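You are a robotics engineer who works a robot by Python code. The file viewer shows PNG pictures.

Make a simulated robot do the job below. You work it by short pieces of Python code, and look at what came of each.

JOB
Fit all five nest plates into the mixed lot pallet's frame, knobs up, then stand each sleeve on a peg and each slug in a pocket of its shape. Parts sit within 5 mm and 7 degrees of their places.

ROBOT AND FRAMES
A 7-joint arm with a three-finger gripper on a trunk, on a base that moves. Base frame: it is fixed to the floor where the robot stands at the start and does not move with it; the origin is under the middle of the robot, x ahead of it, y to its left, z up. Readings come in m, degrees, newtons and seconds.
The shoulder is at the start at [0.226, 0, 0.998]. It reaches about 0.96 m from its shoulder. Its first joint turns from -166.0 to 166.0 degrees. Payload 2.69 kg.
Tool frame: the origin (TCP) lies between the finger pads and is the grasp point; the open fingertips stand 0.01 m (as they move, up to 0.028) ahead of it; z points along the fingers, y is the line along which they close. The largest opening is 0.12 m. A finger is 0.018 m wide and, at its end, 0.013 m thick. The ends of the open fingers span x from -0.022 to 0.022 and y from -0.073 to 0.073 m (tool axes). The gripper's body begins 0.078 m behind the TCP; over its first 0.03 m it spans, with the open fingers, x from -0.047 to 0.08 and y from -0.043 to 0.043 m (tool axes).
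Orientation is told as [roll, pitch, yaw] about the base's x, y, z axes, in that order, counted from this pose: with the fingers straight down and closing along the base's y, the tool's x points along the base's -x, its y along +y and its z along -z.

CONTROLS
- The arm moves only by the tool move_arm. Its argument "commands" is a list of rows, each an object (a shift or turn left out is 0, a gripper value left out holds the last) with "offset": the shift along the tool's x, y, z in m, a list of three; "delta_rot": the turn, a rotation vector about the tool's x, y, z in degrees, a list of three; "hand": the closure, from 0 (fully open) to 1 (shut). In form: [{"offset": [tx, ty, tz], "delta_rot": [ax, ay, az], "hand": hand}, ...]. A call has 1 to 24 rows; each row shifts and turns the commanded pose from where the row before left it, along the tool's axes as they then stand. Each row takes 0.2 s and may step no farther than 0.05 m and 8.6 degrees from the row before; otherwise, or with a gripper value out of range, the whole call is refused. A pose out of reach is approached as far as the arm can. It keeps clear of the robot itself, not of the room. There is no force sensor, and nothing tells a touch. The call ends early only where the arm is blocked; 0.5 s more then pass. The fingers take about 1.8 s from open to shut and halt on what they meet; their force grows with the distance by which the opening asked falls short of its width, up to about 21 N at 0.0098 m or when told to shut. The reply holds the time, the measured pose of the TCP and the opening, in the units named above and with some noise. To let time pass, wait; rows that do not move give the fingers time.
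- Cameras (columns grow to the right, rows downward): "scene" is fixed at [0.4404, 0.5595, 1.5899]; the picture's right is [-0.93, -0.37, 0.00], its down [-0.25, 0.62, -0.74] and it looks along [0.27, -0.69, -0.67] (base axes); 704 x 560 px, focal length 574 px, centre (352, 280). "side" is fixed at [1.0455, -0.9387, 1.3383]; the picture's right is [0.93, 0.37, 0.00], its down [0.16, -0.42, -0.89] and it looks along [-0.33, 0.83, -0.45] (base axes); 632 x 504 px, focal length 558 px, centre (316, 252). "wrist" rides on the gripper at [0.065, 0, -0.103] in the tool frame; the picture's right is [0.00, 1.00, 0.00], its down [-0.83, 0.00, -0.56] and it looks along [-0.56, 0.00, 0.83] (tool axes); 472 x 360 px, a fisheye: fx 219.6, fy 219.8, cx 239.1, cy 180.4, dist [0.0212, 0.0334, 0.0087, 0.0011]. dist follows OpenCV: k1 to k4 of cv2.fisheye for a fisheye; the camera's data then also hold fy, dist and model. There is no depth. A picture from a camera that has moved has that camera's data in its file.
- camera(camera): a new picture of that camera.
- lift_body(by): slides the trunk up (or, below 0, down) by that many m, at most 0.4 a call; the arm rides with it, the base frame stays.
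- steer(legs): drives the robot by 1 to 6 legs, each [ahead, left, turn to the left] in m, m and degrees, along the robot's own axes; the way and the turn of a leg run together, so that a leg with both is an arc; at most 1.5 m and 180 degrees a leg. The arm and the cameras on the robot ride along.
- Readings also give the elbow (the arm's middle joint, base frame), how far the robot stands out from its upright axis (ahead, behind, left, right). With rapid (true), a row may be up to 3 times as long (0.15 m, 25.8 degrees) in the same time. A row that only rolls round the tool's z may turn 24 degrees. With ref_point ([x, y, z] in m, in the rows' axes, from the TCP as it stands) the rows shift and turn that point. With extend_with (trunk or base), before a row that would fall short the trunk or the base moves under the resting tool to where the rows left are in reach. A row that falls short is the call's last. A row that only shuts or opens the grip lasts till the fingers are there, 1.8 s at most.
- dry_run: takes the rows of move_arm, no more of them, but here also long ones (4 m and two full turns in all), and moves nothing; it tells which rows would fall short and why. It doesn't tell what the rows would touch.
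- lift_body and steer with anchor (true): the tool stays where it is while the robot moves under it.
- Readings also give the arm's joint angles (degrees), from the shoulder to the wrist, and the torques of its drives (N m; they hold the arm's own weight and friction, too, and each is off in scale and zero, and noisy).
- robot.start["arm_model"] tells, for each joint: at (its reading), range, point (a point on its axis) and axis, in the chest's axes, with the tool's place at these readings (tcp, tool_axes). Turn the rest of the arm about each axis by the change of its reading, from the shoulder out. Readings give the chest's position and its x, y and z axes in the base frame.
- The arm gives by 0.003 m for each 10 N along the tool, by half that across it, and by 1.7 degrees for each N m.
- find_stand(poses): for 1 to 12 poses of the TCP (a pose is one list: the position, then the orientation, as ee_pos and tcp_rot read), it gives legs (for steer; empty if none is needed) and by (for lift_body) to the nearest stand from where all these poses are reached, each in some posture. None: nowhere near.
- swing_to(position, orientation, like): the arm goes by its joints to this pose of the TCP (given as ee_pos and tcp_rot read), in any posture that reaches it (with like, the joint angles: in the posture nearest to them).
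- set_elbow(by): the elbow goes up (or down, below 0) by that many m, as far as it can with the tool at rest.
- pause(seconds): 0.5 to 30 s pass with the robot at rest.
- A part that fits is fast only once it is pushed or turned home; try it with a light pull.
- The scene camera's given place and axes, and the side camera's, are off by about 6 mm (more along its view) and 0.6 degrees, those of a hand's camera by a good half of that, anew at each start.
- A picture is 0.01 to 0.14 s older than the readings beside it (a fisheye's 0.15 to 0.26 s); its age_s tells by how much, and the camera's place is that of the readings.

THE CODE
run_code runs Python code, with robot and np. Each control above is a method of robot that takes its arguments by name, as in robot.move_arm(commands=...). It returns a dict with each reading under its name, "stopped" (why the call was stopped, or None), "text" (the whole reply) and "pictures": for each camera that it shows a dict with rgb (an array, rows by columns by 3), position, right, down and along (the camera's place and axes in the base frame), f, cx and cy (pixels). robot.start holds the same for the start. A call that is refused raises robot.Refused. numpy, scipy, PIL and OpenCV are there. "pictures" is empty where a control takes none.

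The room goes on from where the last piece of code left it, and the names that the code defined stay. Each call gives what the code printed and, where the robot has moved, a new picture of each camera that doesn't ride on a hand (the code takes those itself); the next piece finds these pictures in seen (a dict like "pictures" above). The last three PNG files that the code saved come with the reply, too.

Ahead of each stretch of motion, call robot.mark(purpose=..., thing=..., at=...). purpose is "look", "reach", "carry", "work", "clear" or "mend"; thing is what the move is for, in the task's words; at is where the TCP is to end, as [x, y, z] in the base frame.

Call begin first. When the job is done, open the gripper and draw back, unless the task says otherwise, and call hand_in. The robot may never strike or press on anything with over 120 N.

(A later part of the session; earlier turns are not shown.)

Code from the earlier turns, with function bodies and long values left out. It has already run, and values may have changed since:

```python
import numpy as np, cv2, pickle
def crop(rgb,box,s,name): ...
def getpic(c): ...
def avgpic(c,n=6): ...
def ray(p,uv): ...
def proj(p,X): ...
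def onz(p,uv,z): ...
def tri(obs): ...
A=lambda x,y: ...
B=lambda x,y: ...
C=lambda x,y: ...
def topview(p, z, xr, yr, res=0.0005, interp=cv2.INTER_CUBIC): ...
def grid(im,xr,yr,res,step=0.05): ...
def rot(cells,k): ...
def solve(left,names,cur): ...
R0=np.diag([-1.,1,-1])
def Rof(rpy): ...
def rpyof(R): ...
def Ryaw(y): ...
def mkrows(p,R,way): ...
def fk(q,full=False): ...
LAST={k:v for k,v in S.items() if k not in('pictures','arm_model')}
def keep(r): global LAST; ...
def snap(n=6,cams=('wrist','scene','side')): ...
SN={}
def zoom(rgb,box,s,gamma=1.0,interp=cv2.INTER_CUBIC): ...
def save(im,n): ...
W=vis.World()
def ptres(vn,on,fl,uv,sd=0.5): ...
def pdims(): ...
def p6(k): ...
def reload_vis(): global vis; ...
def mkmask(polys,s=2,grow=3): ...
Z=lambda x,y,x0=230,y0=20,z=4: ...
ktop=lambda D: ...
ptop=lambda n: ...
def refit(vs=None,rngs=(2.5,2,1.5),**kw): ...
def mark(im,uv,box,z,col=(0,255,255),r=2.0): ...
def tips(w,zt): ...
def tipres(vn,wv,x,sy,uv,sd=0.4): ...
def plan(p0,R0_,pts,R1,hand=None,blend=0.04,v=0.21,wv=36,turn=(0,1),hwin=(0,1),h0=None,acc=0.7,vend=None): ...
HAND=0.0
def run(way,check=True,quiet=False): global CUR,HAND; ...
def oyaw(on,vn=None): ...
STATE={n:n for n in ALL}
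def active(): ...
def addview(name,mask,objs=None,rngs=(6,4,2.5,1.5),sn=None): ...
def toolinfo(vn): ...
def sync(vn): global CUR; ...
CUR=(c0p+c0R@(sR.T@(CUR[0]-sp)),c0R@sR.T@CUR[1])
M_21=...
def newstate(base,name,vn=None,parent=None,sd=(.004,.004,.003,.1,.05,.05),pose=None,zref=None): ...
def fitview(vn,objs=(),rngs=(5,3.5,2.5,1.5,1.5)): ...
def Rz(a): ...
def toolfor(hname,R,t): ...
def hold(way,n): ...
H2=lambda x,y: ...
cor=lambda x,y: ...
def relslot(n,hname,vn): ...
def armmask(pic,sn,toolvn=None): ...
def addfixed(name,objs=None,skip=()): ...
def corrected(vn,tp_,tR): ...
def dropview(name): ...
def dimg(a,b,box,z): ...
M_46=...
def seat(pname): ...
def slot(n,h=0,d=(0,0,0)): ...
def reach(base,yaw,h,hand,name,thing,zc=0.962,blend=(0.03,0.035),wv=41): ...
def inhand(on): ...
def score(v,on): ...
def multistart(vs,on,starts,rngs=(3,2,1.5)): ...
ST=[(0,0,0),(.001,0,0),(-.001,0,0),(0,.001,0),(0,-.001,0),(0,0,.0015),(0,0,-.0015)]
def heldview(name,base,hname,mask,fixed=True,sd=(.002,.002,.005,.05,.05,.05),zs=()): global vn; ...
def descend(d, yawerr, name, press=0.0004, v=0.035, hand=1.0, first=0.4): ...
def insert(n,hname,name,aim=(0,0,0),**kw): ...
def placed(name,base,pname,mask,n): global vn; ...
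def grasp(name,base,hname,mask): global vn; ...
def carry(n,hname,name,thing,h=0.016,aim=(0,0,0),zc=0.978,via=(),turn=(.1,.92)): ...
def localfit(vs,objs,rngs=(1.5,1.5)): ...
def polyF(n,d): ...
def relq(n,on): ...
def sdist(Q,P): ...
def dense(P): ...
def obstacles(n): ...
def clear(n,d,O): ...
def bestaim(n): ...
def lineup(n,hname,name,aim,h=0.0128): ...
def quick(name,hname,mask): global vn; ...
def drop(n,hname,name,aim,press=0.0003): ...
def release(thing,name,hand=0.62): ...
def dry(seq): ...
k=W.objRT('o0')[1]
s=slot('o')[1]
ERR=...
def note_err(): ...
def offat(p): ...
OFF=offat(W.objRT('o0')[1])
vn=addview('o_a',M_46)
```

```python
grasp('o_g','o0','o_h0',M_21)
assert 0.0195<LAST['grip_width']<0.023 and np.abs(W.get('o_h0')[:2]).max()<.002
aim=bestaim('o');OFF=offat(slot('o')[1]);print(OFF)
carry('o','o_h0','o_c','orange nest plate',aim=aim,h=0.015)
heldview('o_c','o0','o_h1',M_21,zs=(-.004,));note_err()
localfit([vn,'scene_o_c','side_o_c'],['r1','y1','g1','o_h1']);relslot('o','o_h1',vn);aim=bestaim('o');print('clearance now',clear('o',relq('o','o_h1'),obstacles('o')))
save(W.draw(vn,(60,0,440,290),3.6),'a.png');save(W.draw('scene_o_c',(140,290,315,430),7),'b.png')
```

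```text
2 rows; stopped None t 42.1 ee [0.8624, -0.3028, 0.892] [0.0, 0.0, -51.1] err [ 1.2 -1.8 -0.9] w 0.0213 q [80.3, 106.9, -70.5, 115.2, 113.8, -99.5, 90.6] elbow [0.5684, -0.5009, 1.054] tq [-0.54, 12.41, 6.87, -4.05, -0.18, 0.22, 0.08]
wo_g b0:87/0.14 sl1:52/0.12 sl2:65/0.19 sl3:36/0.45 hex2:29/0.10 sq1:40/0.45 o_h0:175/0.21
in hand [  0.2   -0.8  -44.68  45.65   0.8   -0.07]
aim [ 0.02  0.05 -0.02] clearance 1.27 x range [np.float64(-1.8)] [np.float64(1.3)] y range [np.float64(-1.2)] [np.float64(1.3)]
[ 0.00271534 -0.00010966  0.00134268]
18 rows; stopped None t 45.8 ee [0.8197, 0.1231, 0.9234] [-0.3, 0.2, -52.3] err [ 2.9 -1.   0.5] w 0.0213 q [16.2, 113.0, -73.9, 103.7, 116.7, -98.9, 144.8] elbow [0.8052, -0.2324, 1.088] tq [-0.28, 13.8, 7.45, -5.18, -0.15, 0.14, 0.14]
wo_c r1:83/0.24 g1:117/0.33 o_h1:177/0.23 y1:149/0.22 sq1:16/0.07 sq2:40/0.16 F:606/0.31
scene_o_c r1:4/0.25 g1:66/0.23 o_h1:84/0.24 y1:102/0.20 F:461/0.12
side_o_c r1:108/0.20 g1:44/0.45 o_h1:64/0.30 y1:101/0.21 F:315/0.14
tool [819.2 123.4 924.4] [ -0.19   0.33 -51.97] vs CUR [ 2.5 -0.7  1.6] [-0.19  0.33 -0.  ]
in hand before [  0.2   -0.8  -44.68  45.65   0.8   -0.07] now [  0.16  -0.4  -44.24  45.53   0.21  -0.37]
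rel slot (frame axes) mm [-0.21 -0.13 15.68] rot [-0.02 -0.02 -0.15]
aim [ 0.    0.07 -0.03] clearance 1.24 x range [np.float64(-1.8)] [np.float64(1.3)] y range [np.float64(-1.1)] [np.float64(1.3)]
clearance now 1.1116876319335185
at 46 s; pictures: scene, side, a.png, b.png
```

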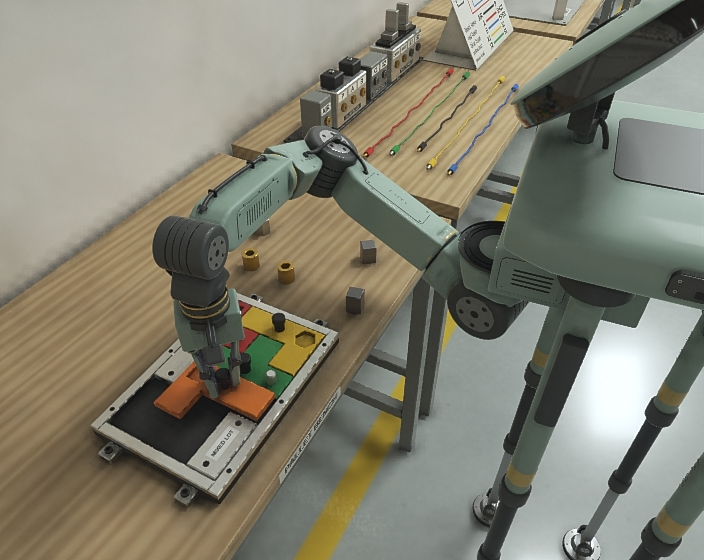

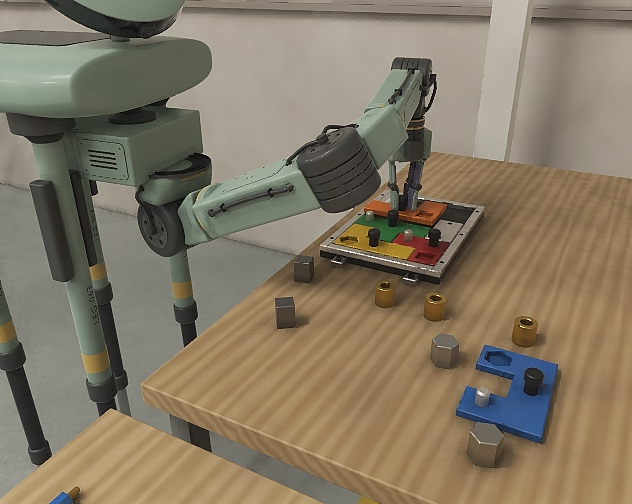

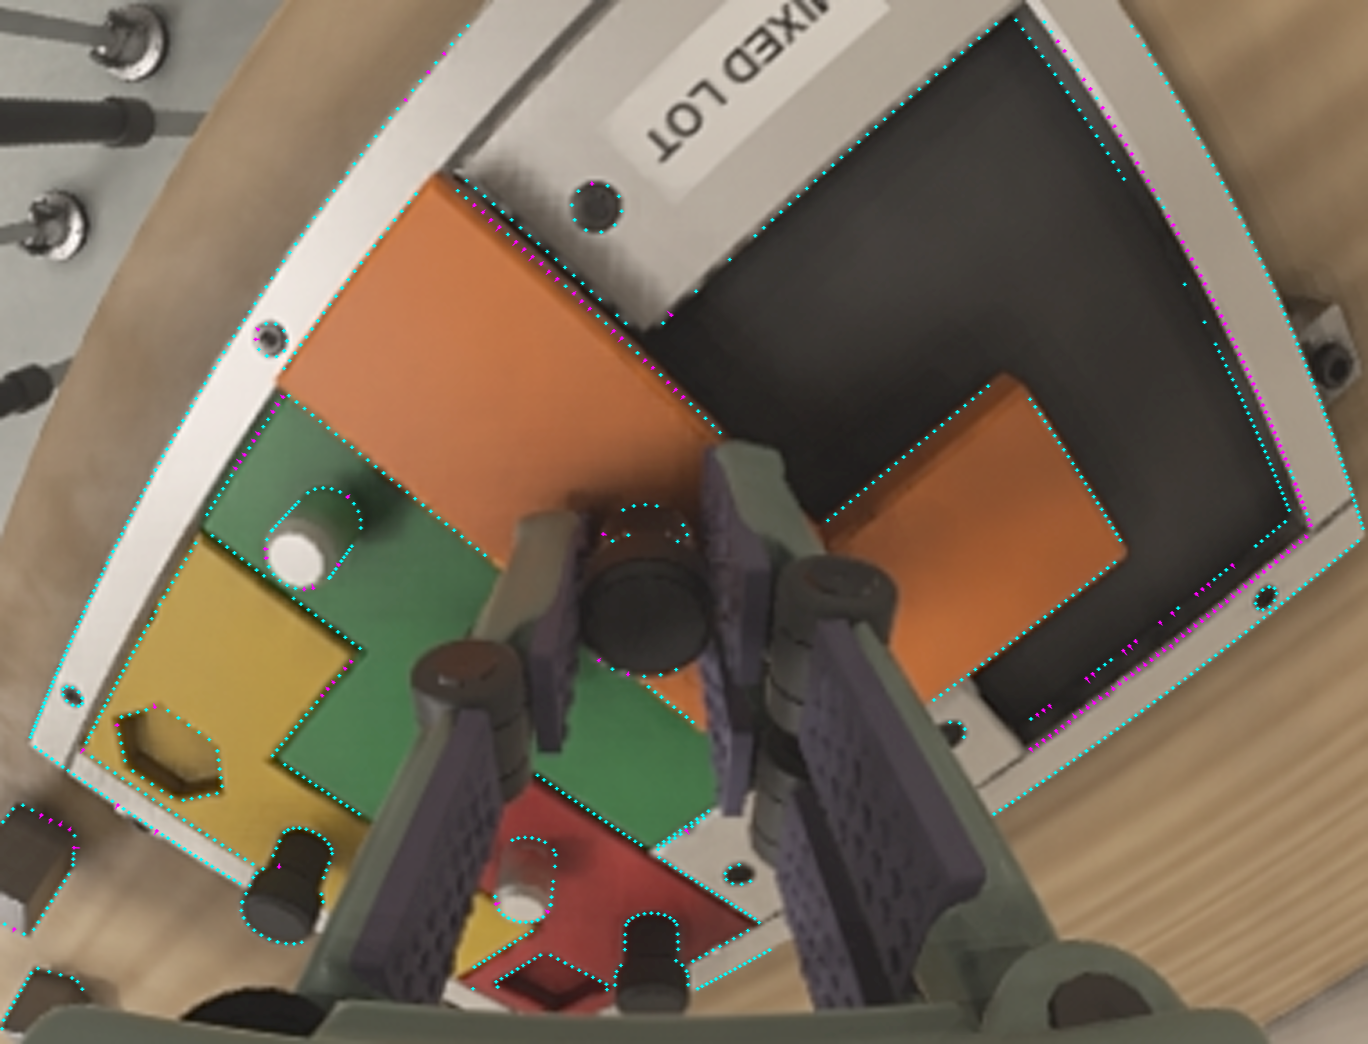

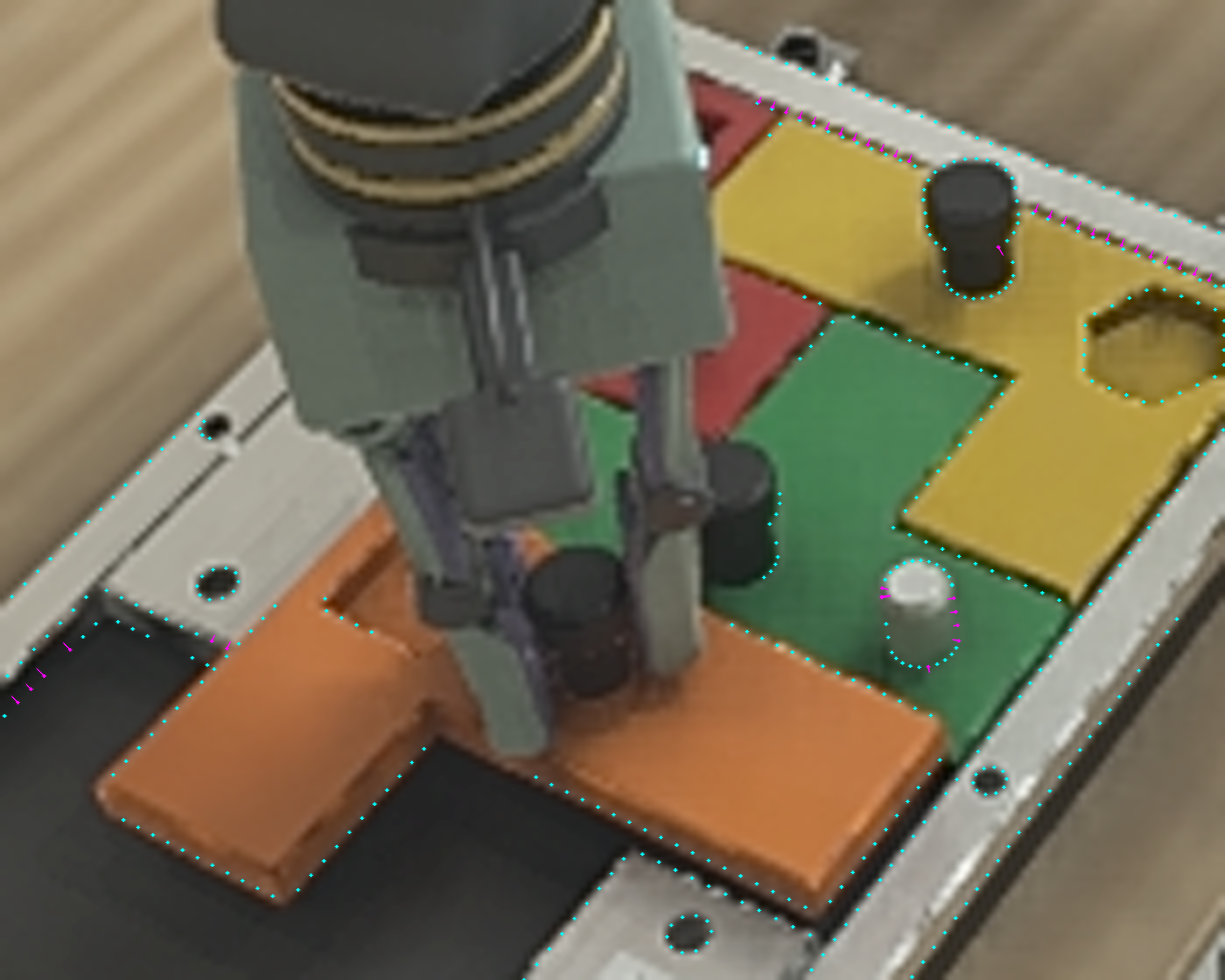

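```python
drop('o','o_h1','o_d',(-0.5,-0.15,0))
quick('o_d','o_h1',M_21);relslot('o','o_h1',vn)
save(W.draw(vn,(60,0,440,290),3.4),'a.png');save(zoom(SN['o_d']['scene']['rgb'],(140,290,315,430),6,.8),'b.png')
```

```text
rel slot (frame axes) mm [-0.21 -0.13 15.68] rot [-0.02 -0.02 -0.15]
6 rows; stopped None t 47.1 ee [0.8198, 0.1232, 0.9087] [0.0, 0.0, -52.3] err [ 3.3 -0.9  1.8] w 0.0213 q [16.3, 111.9, -75.1, 105.2, 115.1, -97.6, 145.3] elbow [0.804, -0.232, 1.0818] tq [0.1, 12.96, 6.44, -4.72, -0.26, 0.09, 0.18]
wo_d r1:49/0.16 g1:126/0.29 o_h1:153/0.32 y1:138/0.24 sq1:15/0.08 sq2:42/0.17 F:702/0.32
tool [819.8 124.  908.8] [  0.03   0.19 -51.88] vs CUR [ 3.3 -0.1  1.9] [0.03 0.19 0.09]
rel slot (frame axes) mm [0.47 0.53 0.04] rot [ 0.04 -0.28 -0.06]
at 47 s; pictures: scene, side, a.png, b.png
```

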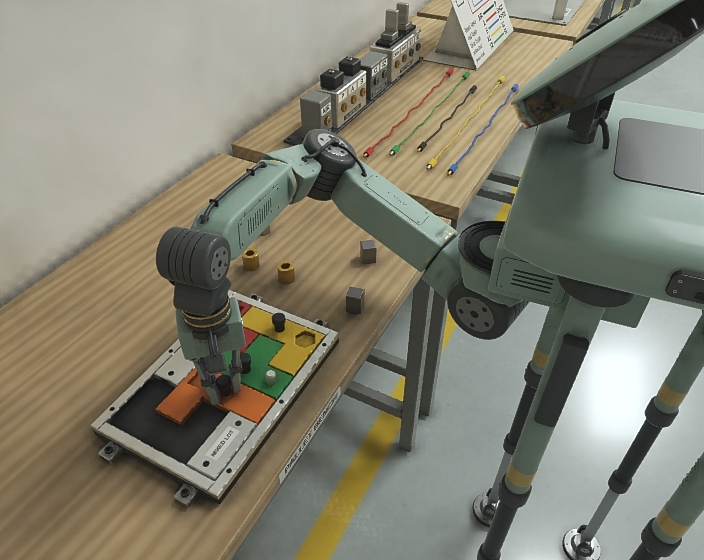

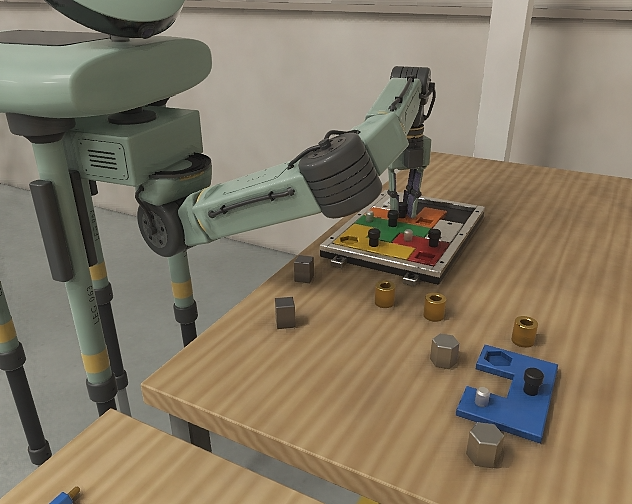

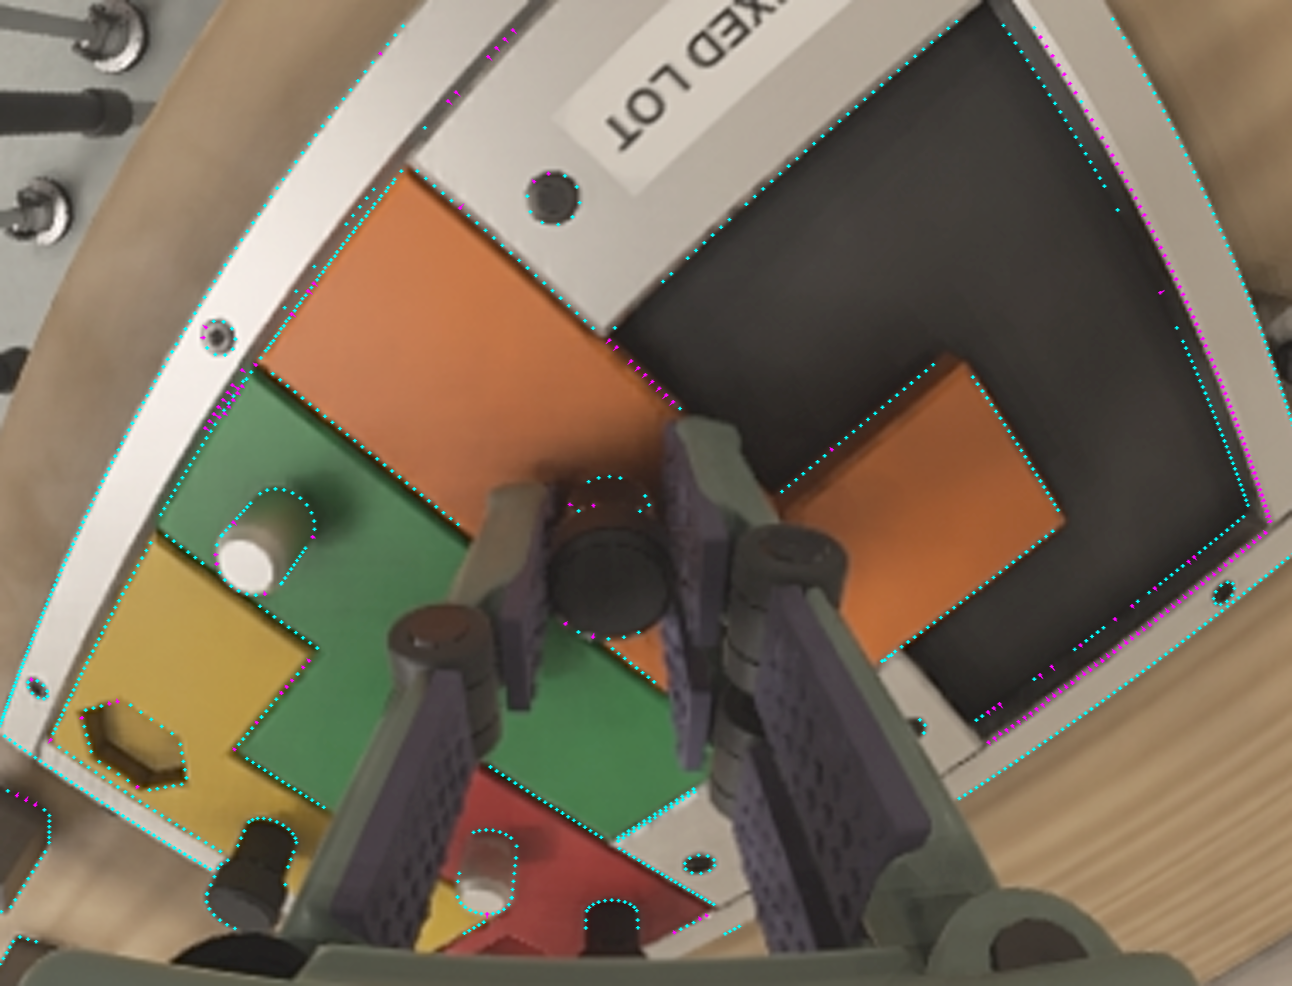

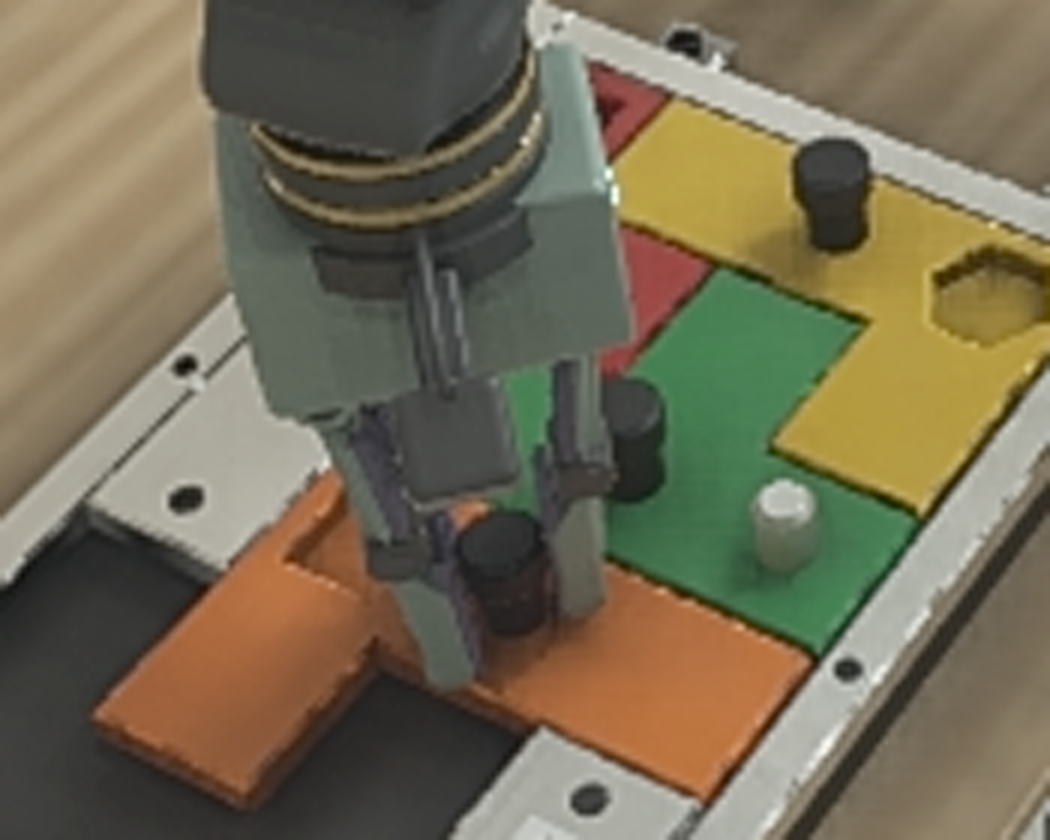

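```python
release('orange nest plate','o_o');dropview('o_d')
placed('o_o','o0','o1',M_46,'o');seat('o1');localfit([vn,'scene_o_o','side_o_o'],['r1','y1','g1','o1']);print([relq(n,n+'1').round(2) for n in 'rygo'])
k=W.objRT('b0')[1];s=slot('b')[1];print(k,s,oyaw('b0'))
dry([(*CUR[0][:2],.962,-52),(k[0],k[1],.962,-96),(k[0],k[1],.893,-96),(k[0],k[1],.978,-96),(s[0],s[1],.978,-6),(s[0],s[1],.908,-6)])
aim=bestaim('b')
save(W.draw(vn,(40,0,440,290),3.3),'a.png')
```

```text
1 rows; stopped None t 47.9 ee [0.8192, 0.1234, 0.9074] [0.0, 0.0, -52.3] err [ 2.7 -0.7  0.5] w 0.0455 q [16.3, 111.8, -75.1, 105.3, 115.1, -97.5, 145.4] elbow [0.8094, -0.2327, 1.0841] tq [0.15, 13.49, 7.16, -4.38, -0.11, 0.19, 0.16]
scene_o_o r1:5/0.46 g1:58/0.20 o1:22/0.22 y1:103/0.20 F:467/0.12
side_o_o r1:109/0.21 g1:30/0.10 o1:30/0.17 y1:91/0.23 F:305/0.14
wo_o r1:63/0.22 g1:147/0.36 o1:156/0.16 y1:128/0.23 sq1:15/0.06 sq2:41/0.20 F:723/0.32
tool [819.8 123.8 907.6] [  0.02   0.16 -51.89] vs CUR [ 3.3 -0.3  0.7] [0.02 0.16 0.09]
rel slot (frame axes) mm [0.45 0.68 0.62] rot [-0.29  0.17 -0.19]
[array([ 0.31,  0.23, -0.11]), array([ 0.87,  0.48, -0.14]), array([-0.09,  0.36, -0.16]), array([ 0.48,  0.54, -0.09])]
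[ 1.09794567 -0.32693911  0.84843114] [0.87964898 0.21717748 0.8645233 ] -6.288774798125392
every row is in reach
aim [ 0.4   0.38 -0.  ] clearance 1.44 x range [np.float64(-1.0)] [np.float64(1.8)] y range [np.float64(-1.0)] [np.float64(1.8)]
at 48 s; pictures: scene, side, a.png
```

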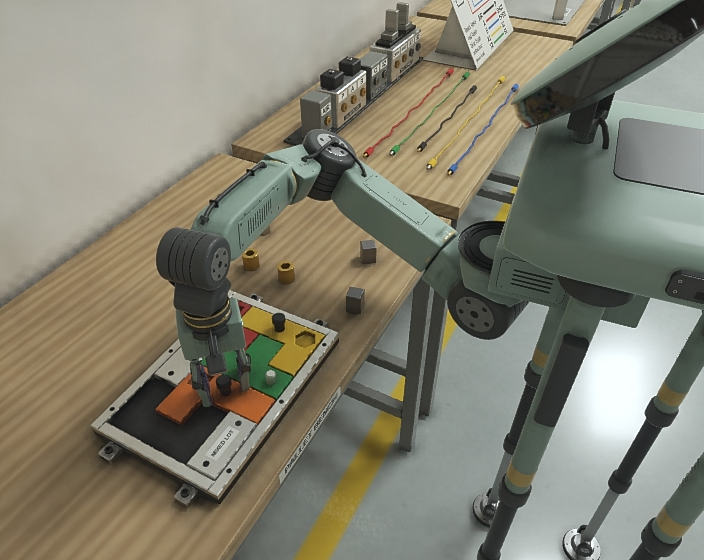

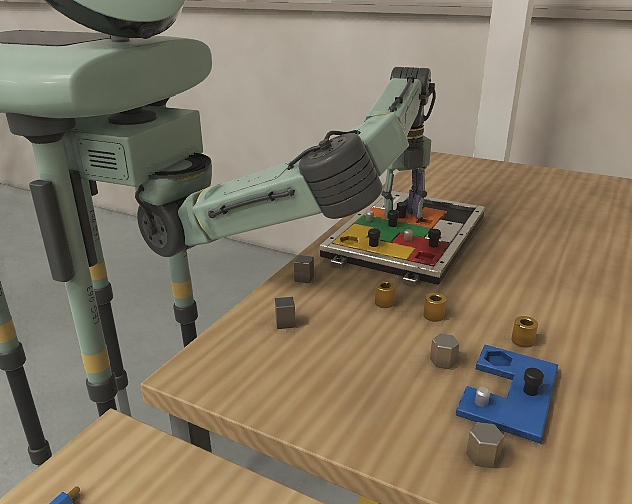

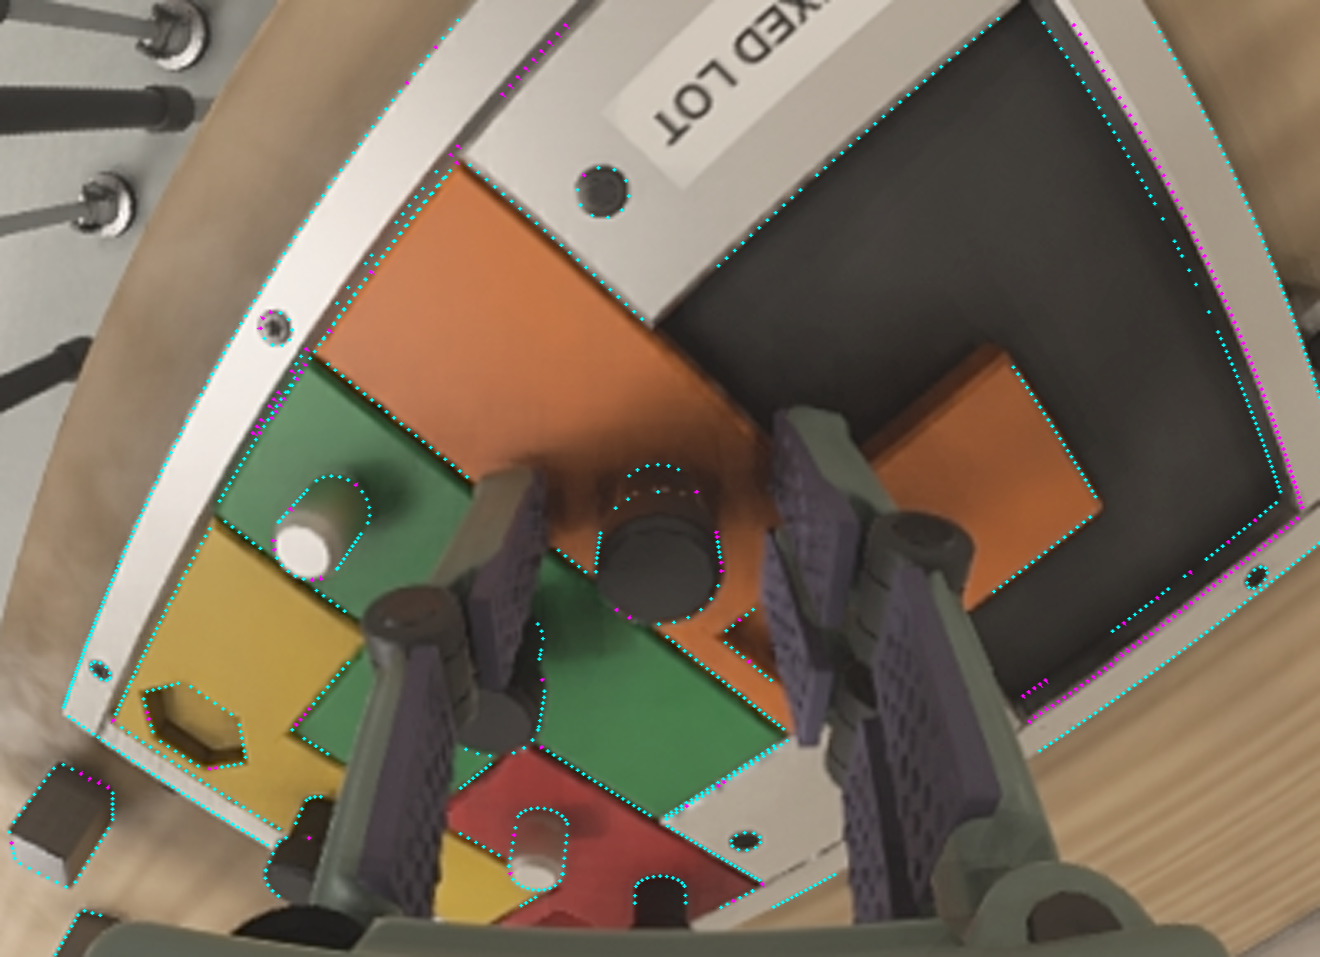

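```python
OFF=offat(W.objRT('b0')[1]);print(OFF)
r=reach('b0',oyaw('b0')-90,0.045,0.62,'b_a','blue nest plate',zc=0.965,blend=(0.028,0.035))
vn=addview('b_a',M_46);W.stats([vn]);toolinfo(vn);inhand('b0');note_err()
save(W.draw(vn,(0,0,472,290),3),'a.png')
```

```text
[ 0.00177052 -0.00140911  0.00071419]
19 rows; stopped None t 51.9 ee [1.0963, -0.3295, 0.8929] [-0.1, 0.1, -96.8] err [ 0.1 -4.   0.2] w 0.0455 q [44.1, 103.6, -80.6, 58.2, 97.0, -105.1, 112.4] elbow [0.7529, -0.3932, 1.0293] tq [-0.34, 21.6, 6.95, -0.95, -0.04, 0.2, 0.18]
wb_a b0:279/0.16 hex1:29/0.20 hex2:56/0.14
tool [1097.  -329.3  891.1] [ -0.25   0.04 -96.32] vs CUR [ 0.9 -3.8 -1.6] [-0.25  0.04 -0.03]
b0 under hand [ -2.4    0.84 -42.71] [-0.04 -0.25 90.03]
at 52 s; pictures: scene, side, a.png
```

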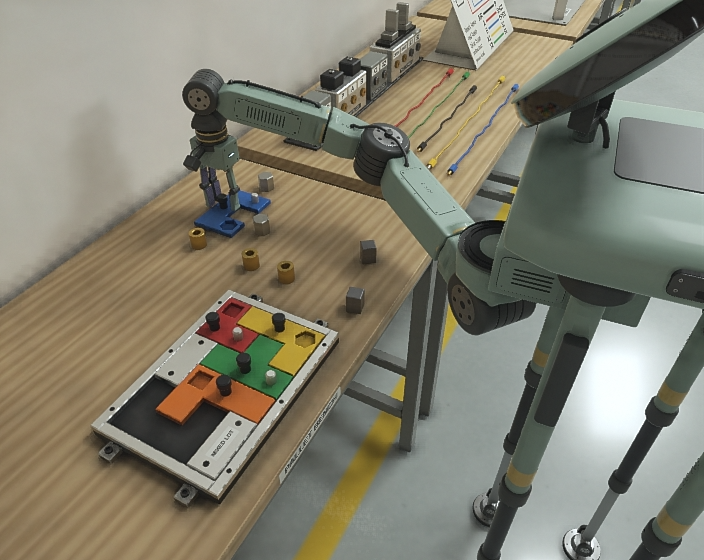

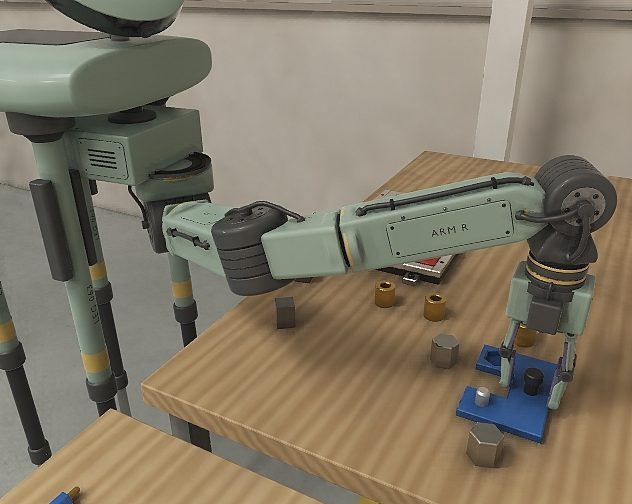

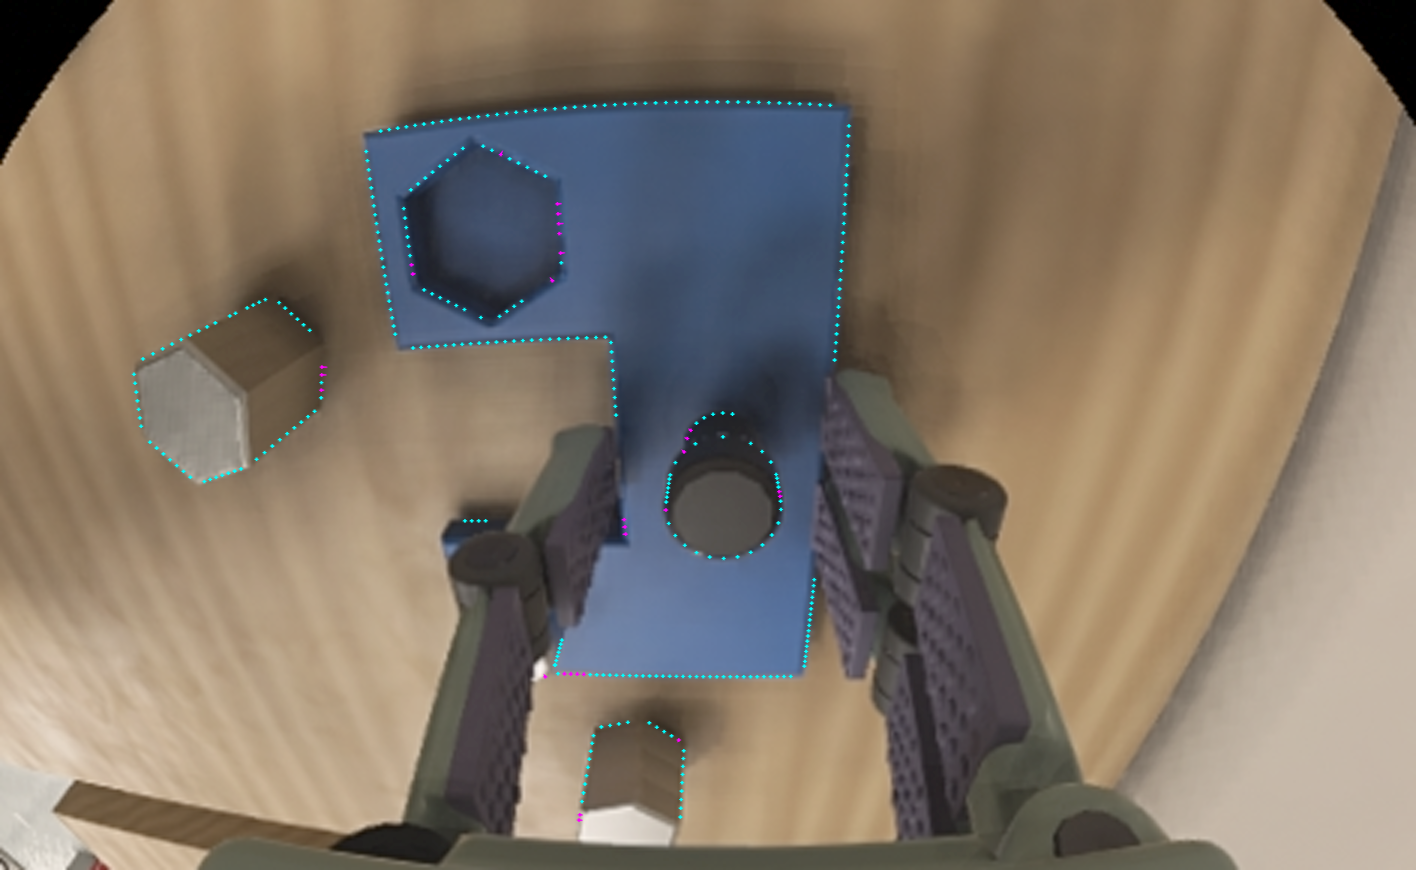

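```python
def grasp(name,base,hname,mask,y0=-.0003,dz=0):
    global vn
    A_,b=W.tool(vn);on=STATE[base];t=W.objRT(on,vn)[1];Ah=A_@R0
    d=t-Ah@np.array([0,y0,0])-b;d[2]=dz
    if np.linalg.norm(d)<.0007: d=d*0
    p=CUR[0]+d
    r=run(([(p,CUR[1],HAND+.06)] if d.any() else [])+[(p,CUR[1],1.0)]*2);SN[name]=snap(6)
    prev=vn;newstate(base,hname,prev,'hand',sd=(.002,.002,.001,.05,.01,.01))
    W.v[(hname,0)]=W.m[(hname,0)]=0;W.v[(hname,1)]=W.m[(hname,1)]=y0;W.v[(hname,2)]-=d[2];W.m[(hname,2)]-=d[2]
    vn='w'+name;W.view(vn,'wrist',SN[name]['wrist'],active(),mask)
    W.views[vn]['skip']={hname};fitview(vn,rngs=(4,3,2,1.5));W.views[vn]['skip']=set()
    multistart([vn],hname,ST);W.stats([vn]);print('in hand',p6(hname))
grasp('b_g','b0','b_h0',M_21,dz=.001)
save(W.draw(vn,(60,0,400,290),3),'a.png')
```

```text
3 rows; stopped None t 52.9 ee [1.0984, -0.3253, 0.8936] [-0.1, 0.0, -96.5] err [ 1.  -2.1 -0.1] w 0.0217 q [43.5, 103.7, -80.5, 57.7, 97.0, -105.3, 112.5] elbow [0.7568, -0.3862, 1.0308] tq [-0.66, 20.8, 6.11, -1.19, -0.1, 0.11, 0.17]
wb_g hex1:26/0.25 hex2:52/0.29 b_h0:237/0.14
in hand [  1.55  -0.01 -44.75  89.83   0.16  -0.02]
at 53 s; pictures: scene, side, a.png
```

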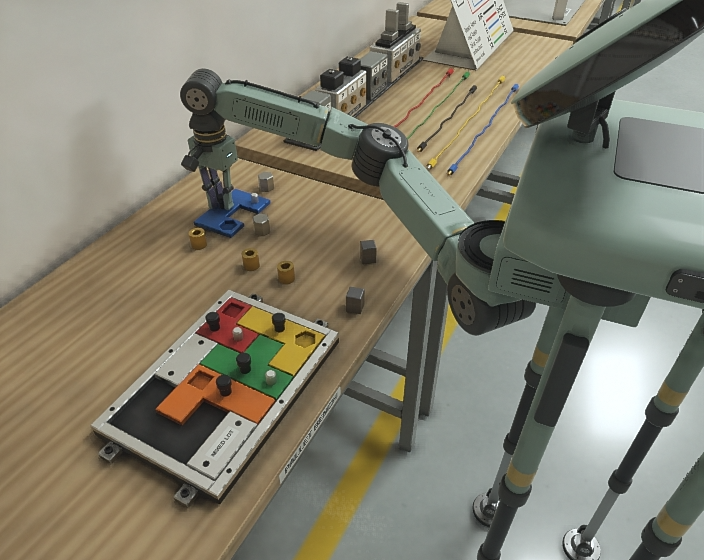

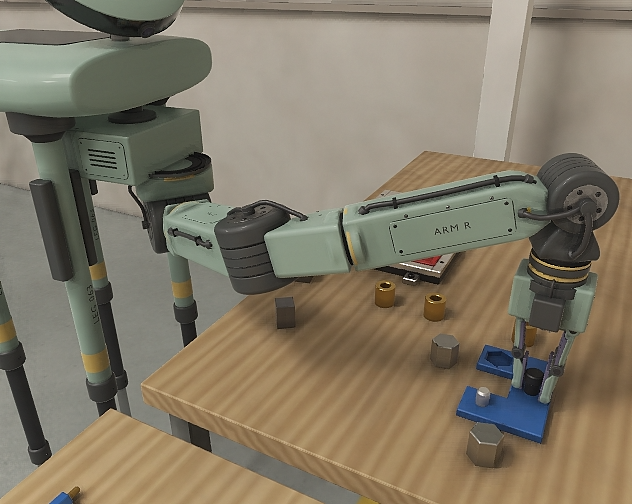

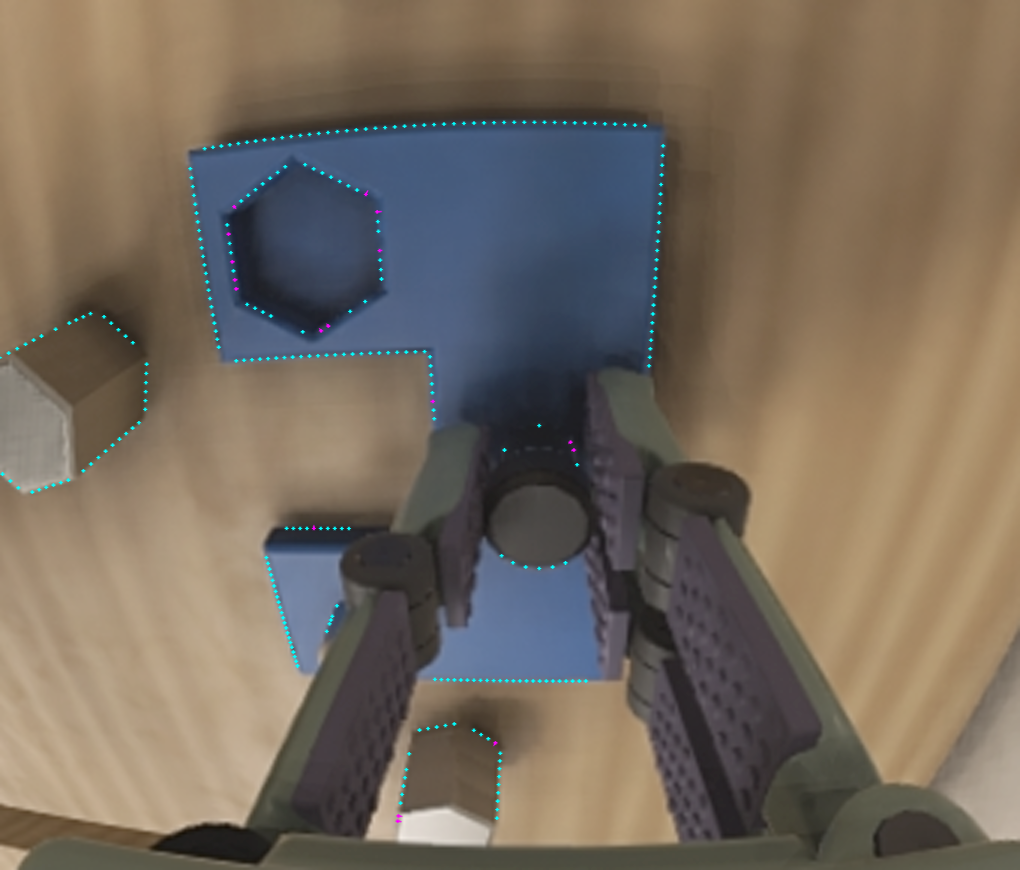

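```python
OFF=offat(slot('b')[1]);print(OFF)
carry('b','b_h0','b_c','blue nest plate',aim=(-.1,0.1,0),h=0.0165,turn=(.12,.9))
heldview('b_c','b0','b_h1',M_21,zs=(-.004,));note_err()
localfit([vn,'scene_b_c','side_b_c'],['o1','b_h1']);relslot('b','b_h1',vn);aim=bestaim('b');print('clearance now',clear('b',relq('b','b_h1'),obstacles('b')))
save(W.draw(vn,(20,0,420,290),3.4),'a.png');save(W.draw('scene_b_c',(85,330,260,480),7),'b.png')
```

```text
[ 0.00280543 -0.00048157  0.0012754 ]
22 rows; stopped None t 57.4 ee [0.8809, 0.2183, 0.923] [-0.1, 0.0, -6.6] err [ 5.7  0.4 -1.5] w 0.0217 q [-2.7, 106.9, -76.7, 79.5, 104.8, -105.8, 92.3] elbow [0.8213, -0.1242, 1.0496] tq [0.1, 19.17, 7.53, -2.67, -0.07, 0.03, 0.15]
wb_c r1:136/0.20 g1:128/0.32 o1:175/0.19 b_h1:247/0.19 y1:13/0.05 sl1:48/0.22 sl2:8/0.25 F:273/0.20
scene_b_c r1:124/0.21 g1:118/0.19 o1:73/0.23 b_h1:61/0.18 y1:109/0.16 F:445/0.10
side_b_c r1:106/0.19 g1:25/0.07 o1:40/0.24 b_h1:71/0.23 y1:89/0.20 F:248/0.12
tool [879.9 218.  922.2] [-0.06  0.1  -6.13] vs CUR [ 4.7  0.  -2.3] [-0.06  0.1   0.01]
in hand before [  1.55  -0.01 -44.75  89.83   0.16  -0.02] now [  1.25  -0.1  -44.83  89.88   0.36  -0.06]
rel slot (frame axes) mm [ 1.34  0.65 12.84] rot [0.28 0.05 0.05]
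aim [ 0.42  0.35 -0.  ] clearance 1.42 x range [np.float64(-0.9)] [np.float64(1.8)] y range [np.float64(-1.0)] [np.float64(1.8)]
clearance now 0.43509131589492256
at 57 s; pictures: scene, side, a.png, b.png
```

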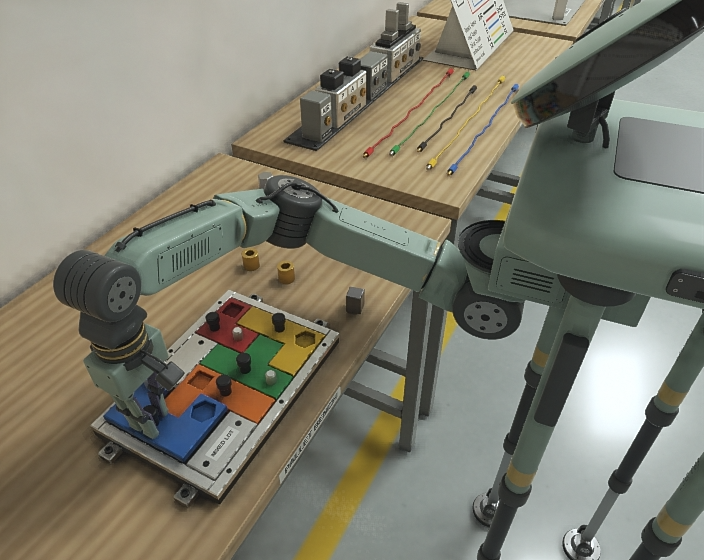

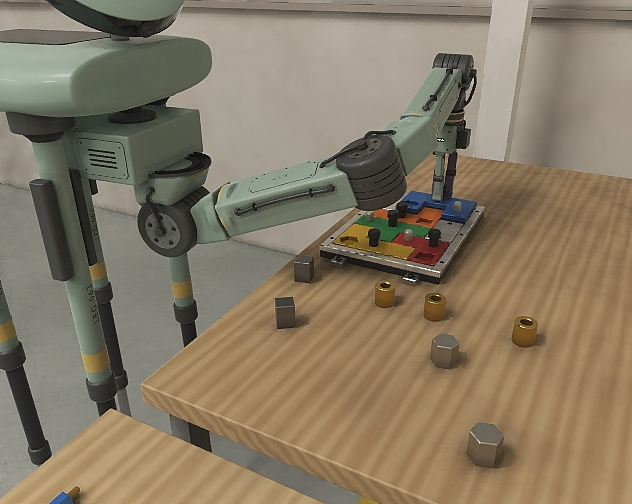

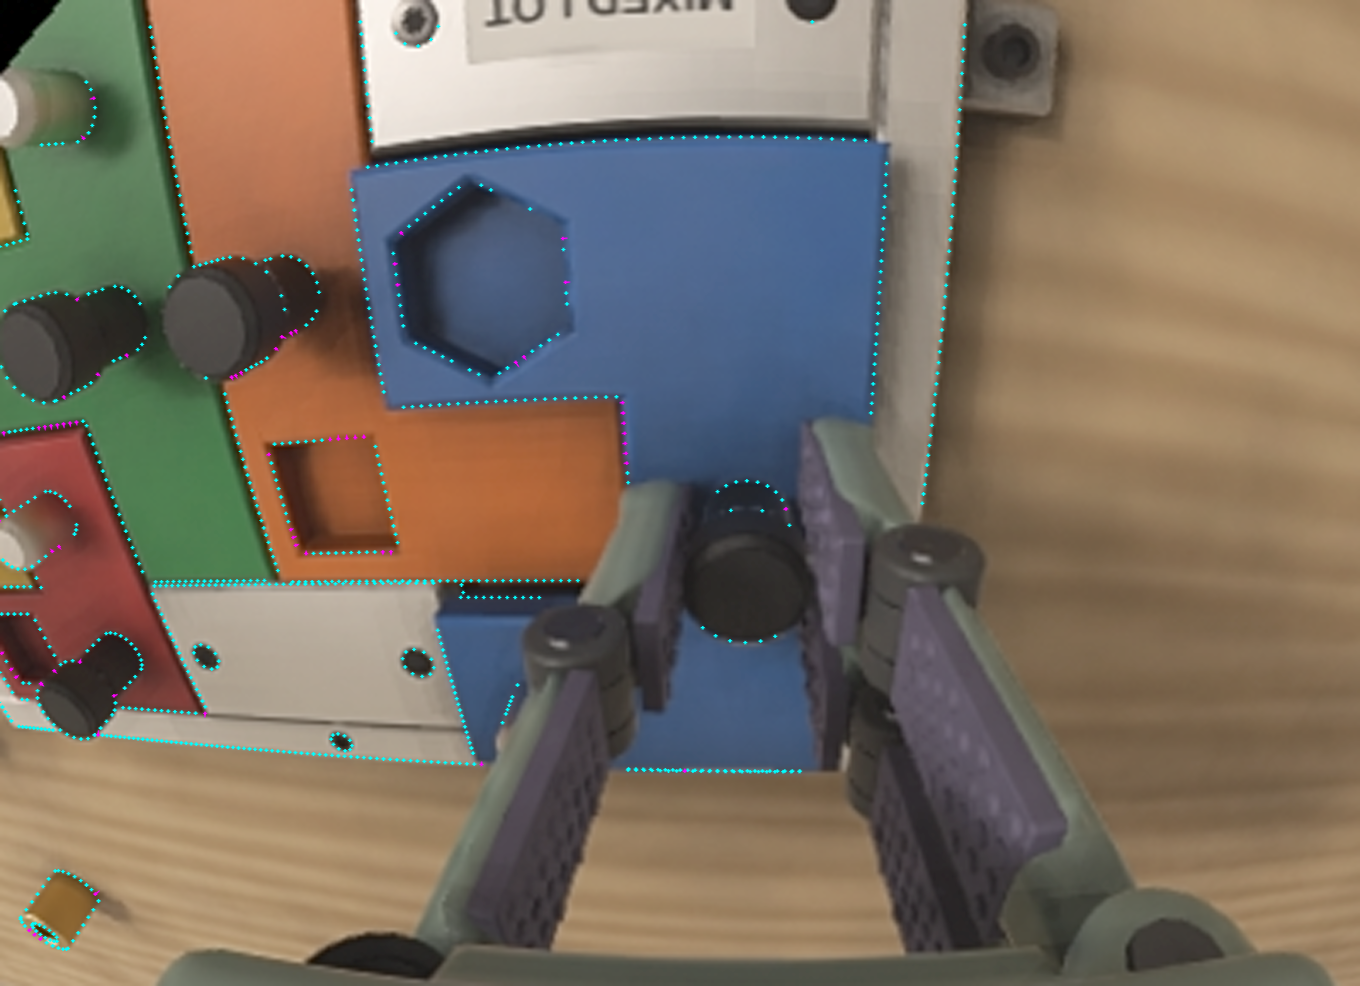

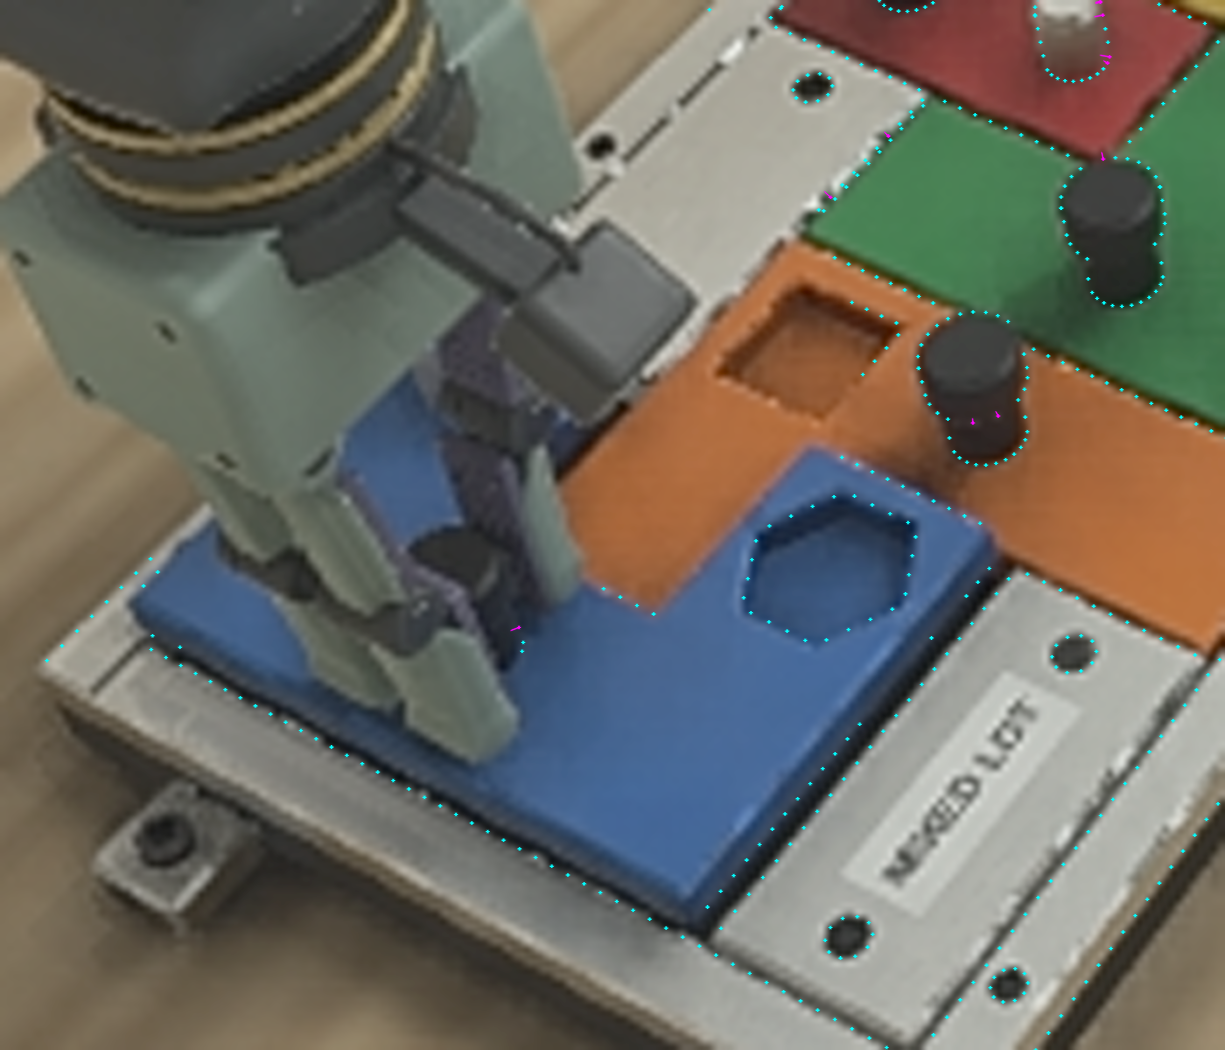

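```python
lineup('b','b_h1','b_l',(0,0.1,0),h=0.0122)
quick('b_l','b_h1',M_21);relslot('b','b_h1',vn);c=clear('b',relq('b','b_h1'),obstacles('b'));print('clearance now',c)
if c>0.6:
    q=relq('b','b_h1');drop('b','b_h1','b_d',(q[0]*.6+.42*.4,q[1]*.6+.35*.4,0))
    quick('b_d','b_h1',M_21);relslot('b','b_h1',vn)
save(W.draw(vn,(20,0,420,290),3.4),'a.png')
```

```text
rel slot (frame axes) mm [ 1.34  0.65 12.84] rot [0.28 0.05 0.05]
4 rows; stopped None t 58.3 ee [0.8769, 0.2168, 0.9224] [-0.1, 0.0, -6.5] err [ 3.1 -0.7 -1.5] w 0.0217 q [-2.5, 106.8, -76.5, 80.2, 104.9, -105.7, 92.8] elbow [0.8199, -0.1231, 1.0521] tq [-0.36, 18.05, 7.54, -2.86, -0.09, 0.13, 0.09]
wb_l r1:137/0.23 g1:135/0.30 o1:175/0.23 b_h1:243/0.15 y1:14/0.07 sl1:48/0.23 sl2:10/0.46 F:280/0.18
tool [876.7 217.3 922. ] [-0.06  0.1  -6.1 ] vs CUR [ 2.9 -0.2 -1.9] [-0.06  0.1   0.05]
rel slot (frame axes) mm [-1.77 -0.34 12.63] rot [0.29 0.04 0.09]
clearance now -0.7294810238995756
at 58 s; pictures: scene, side, a.png
```

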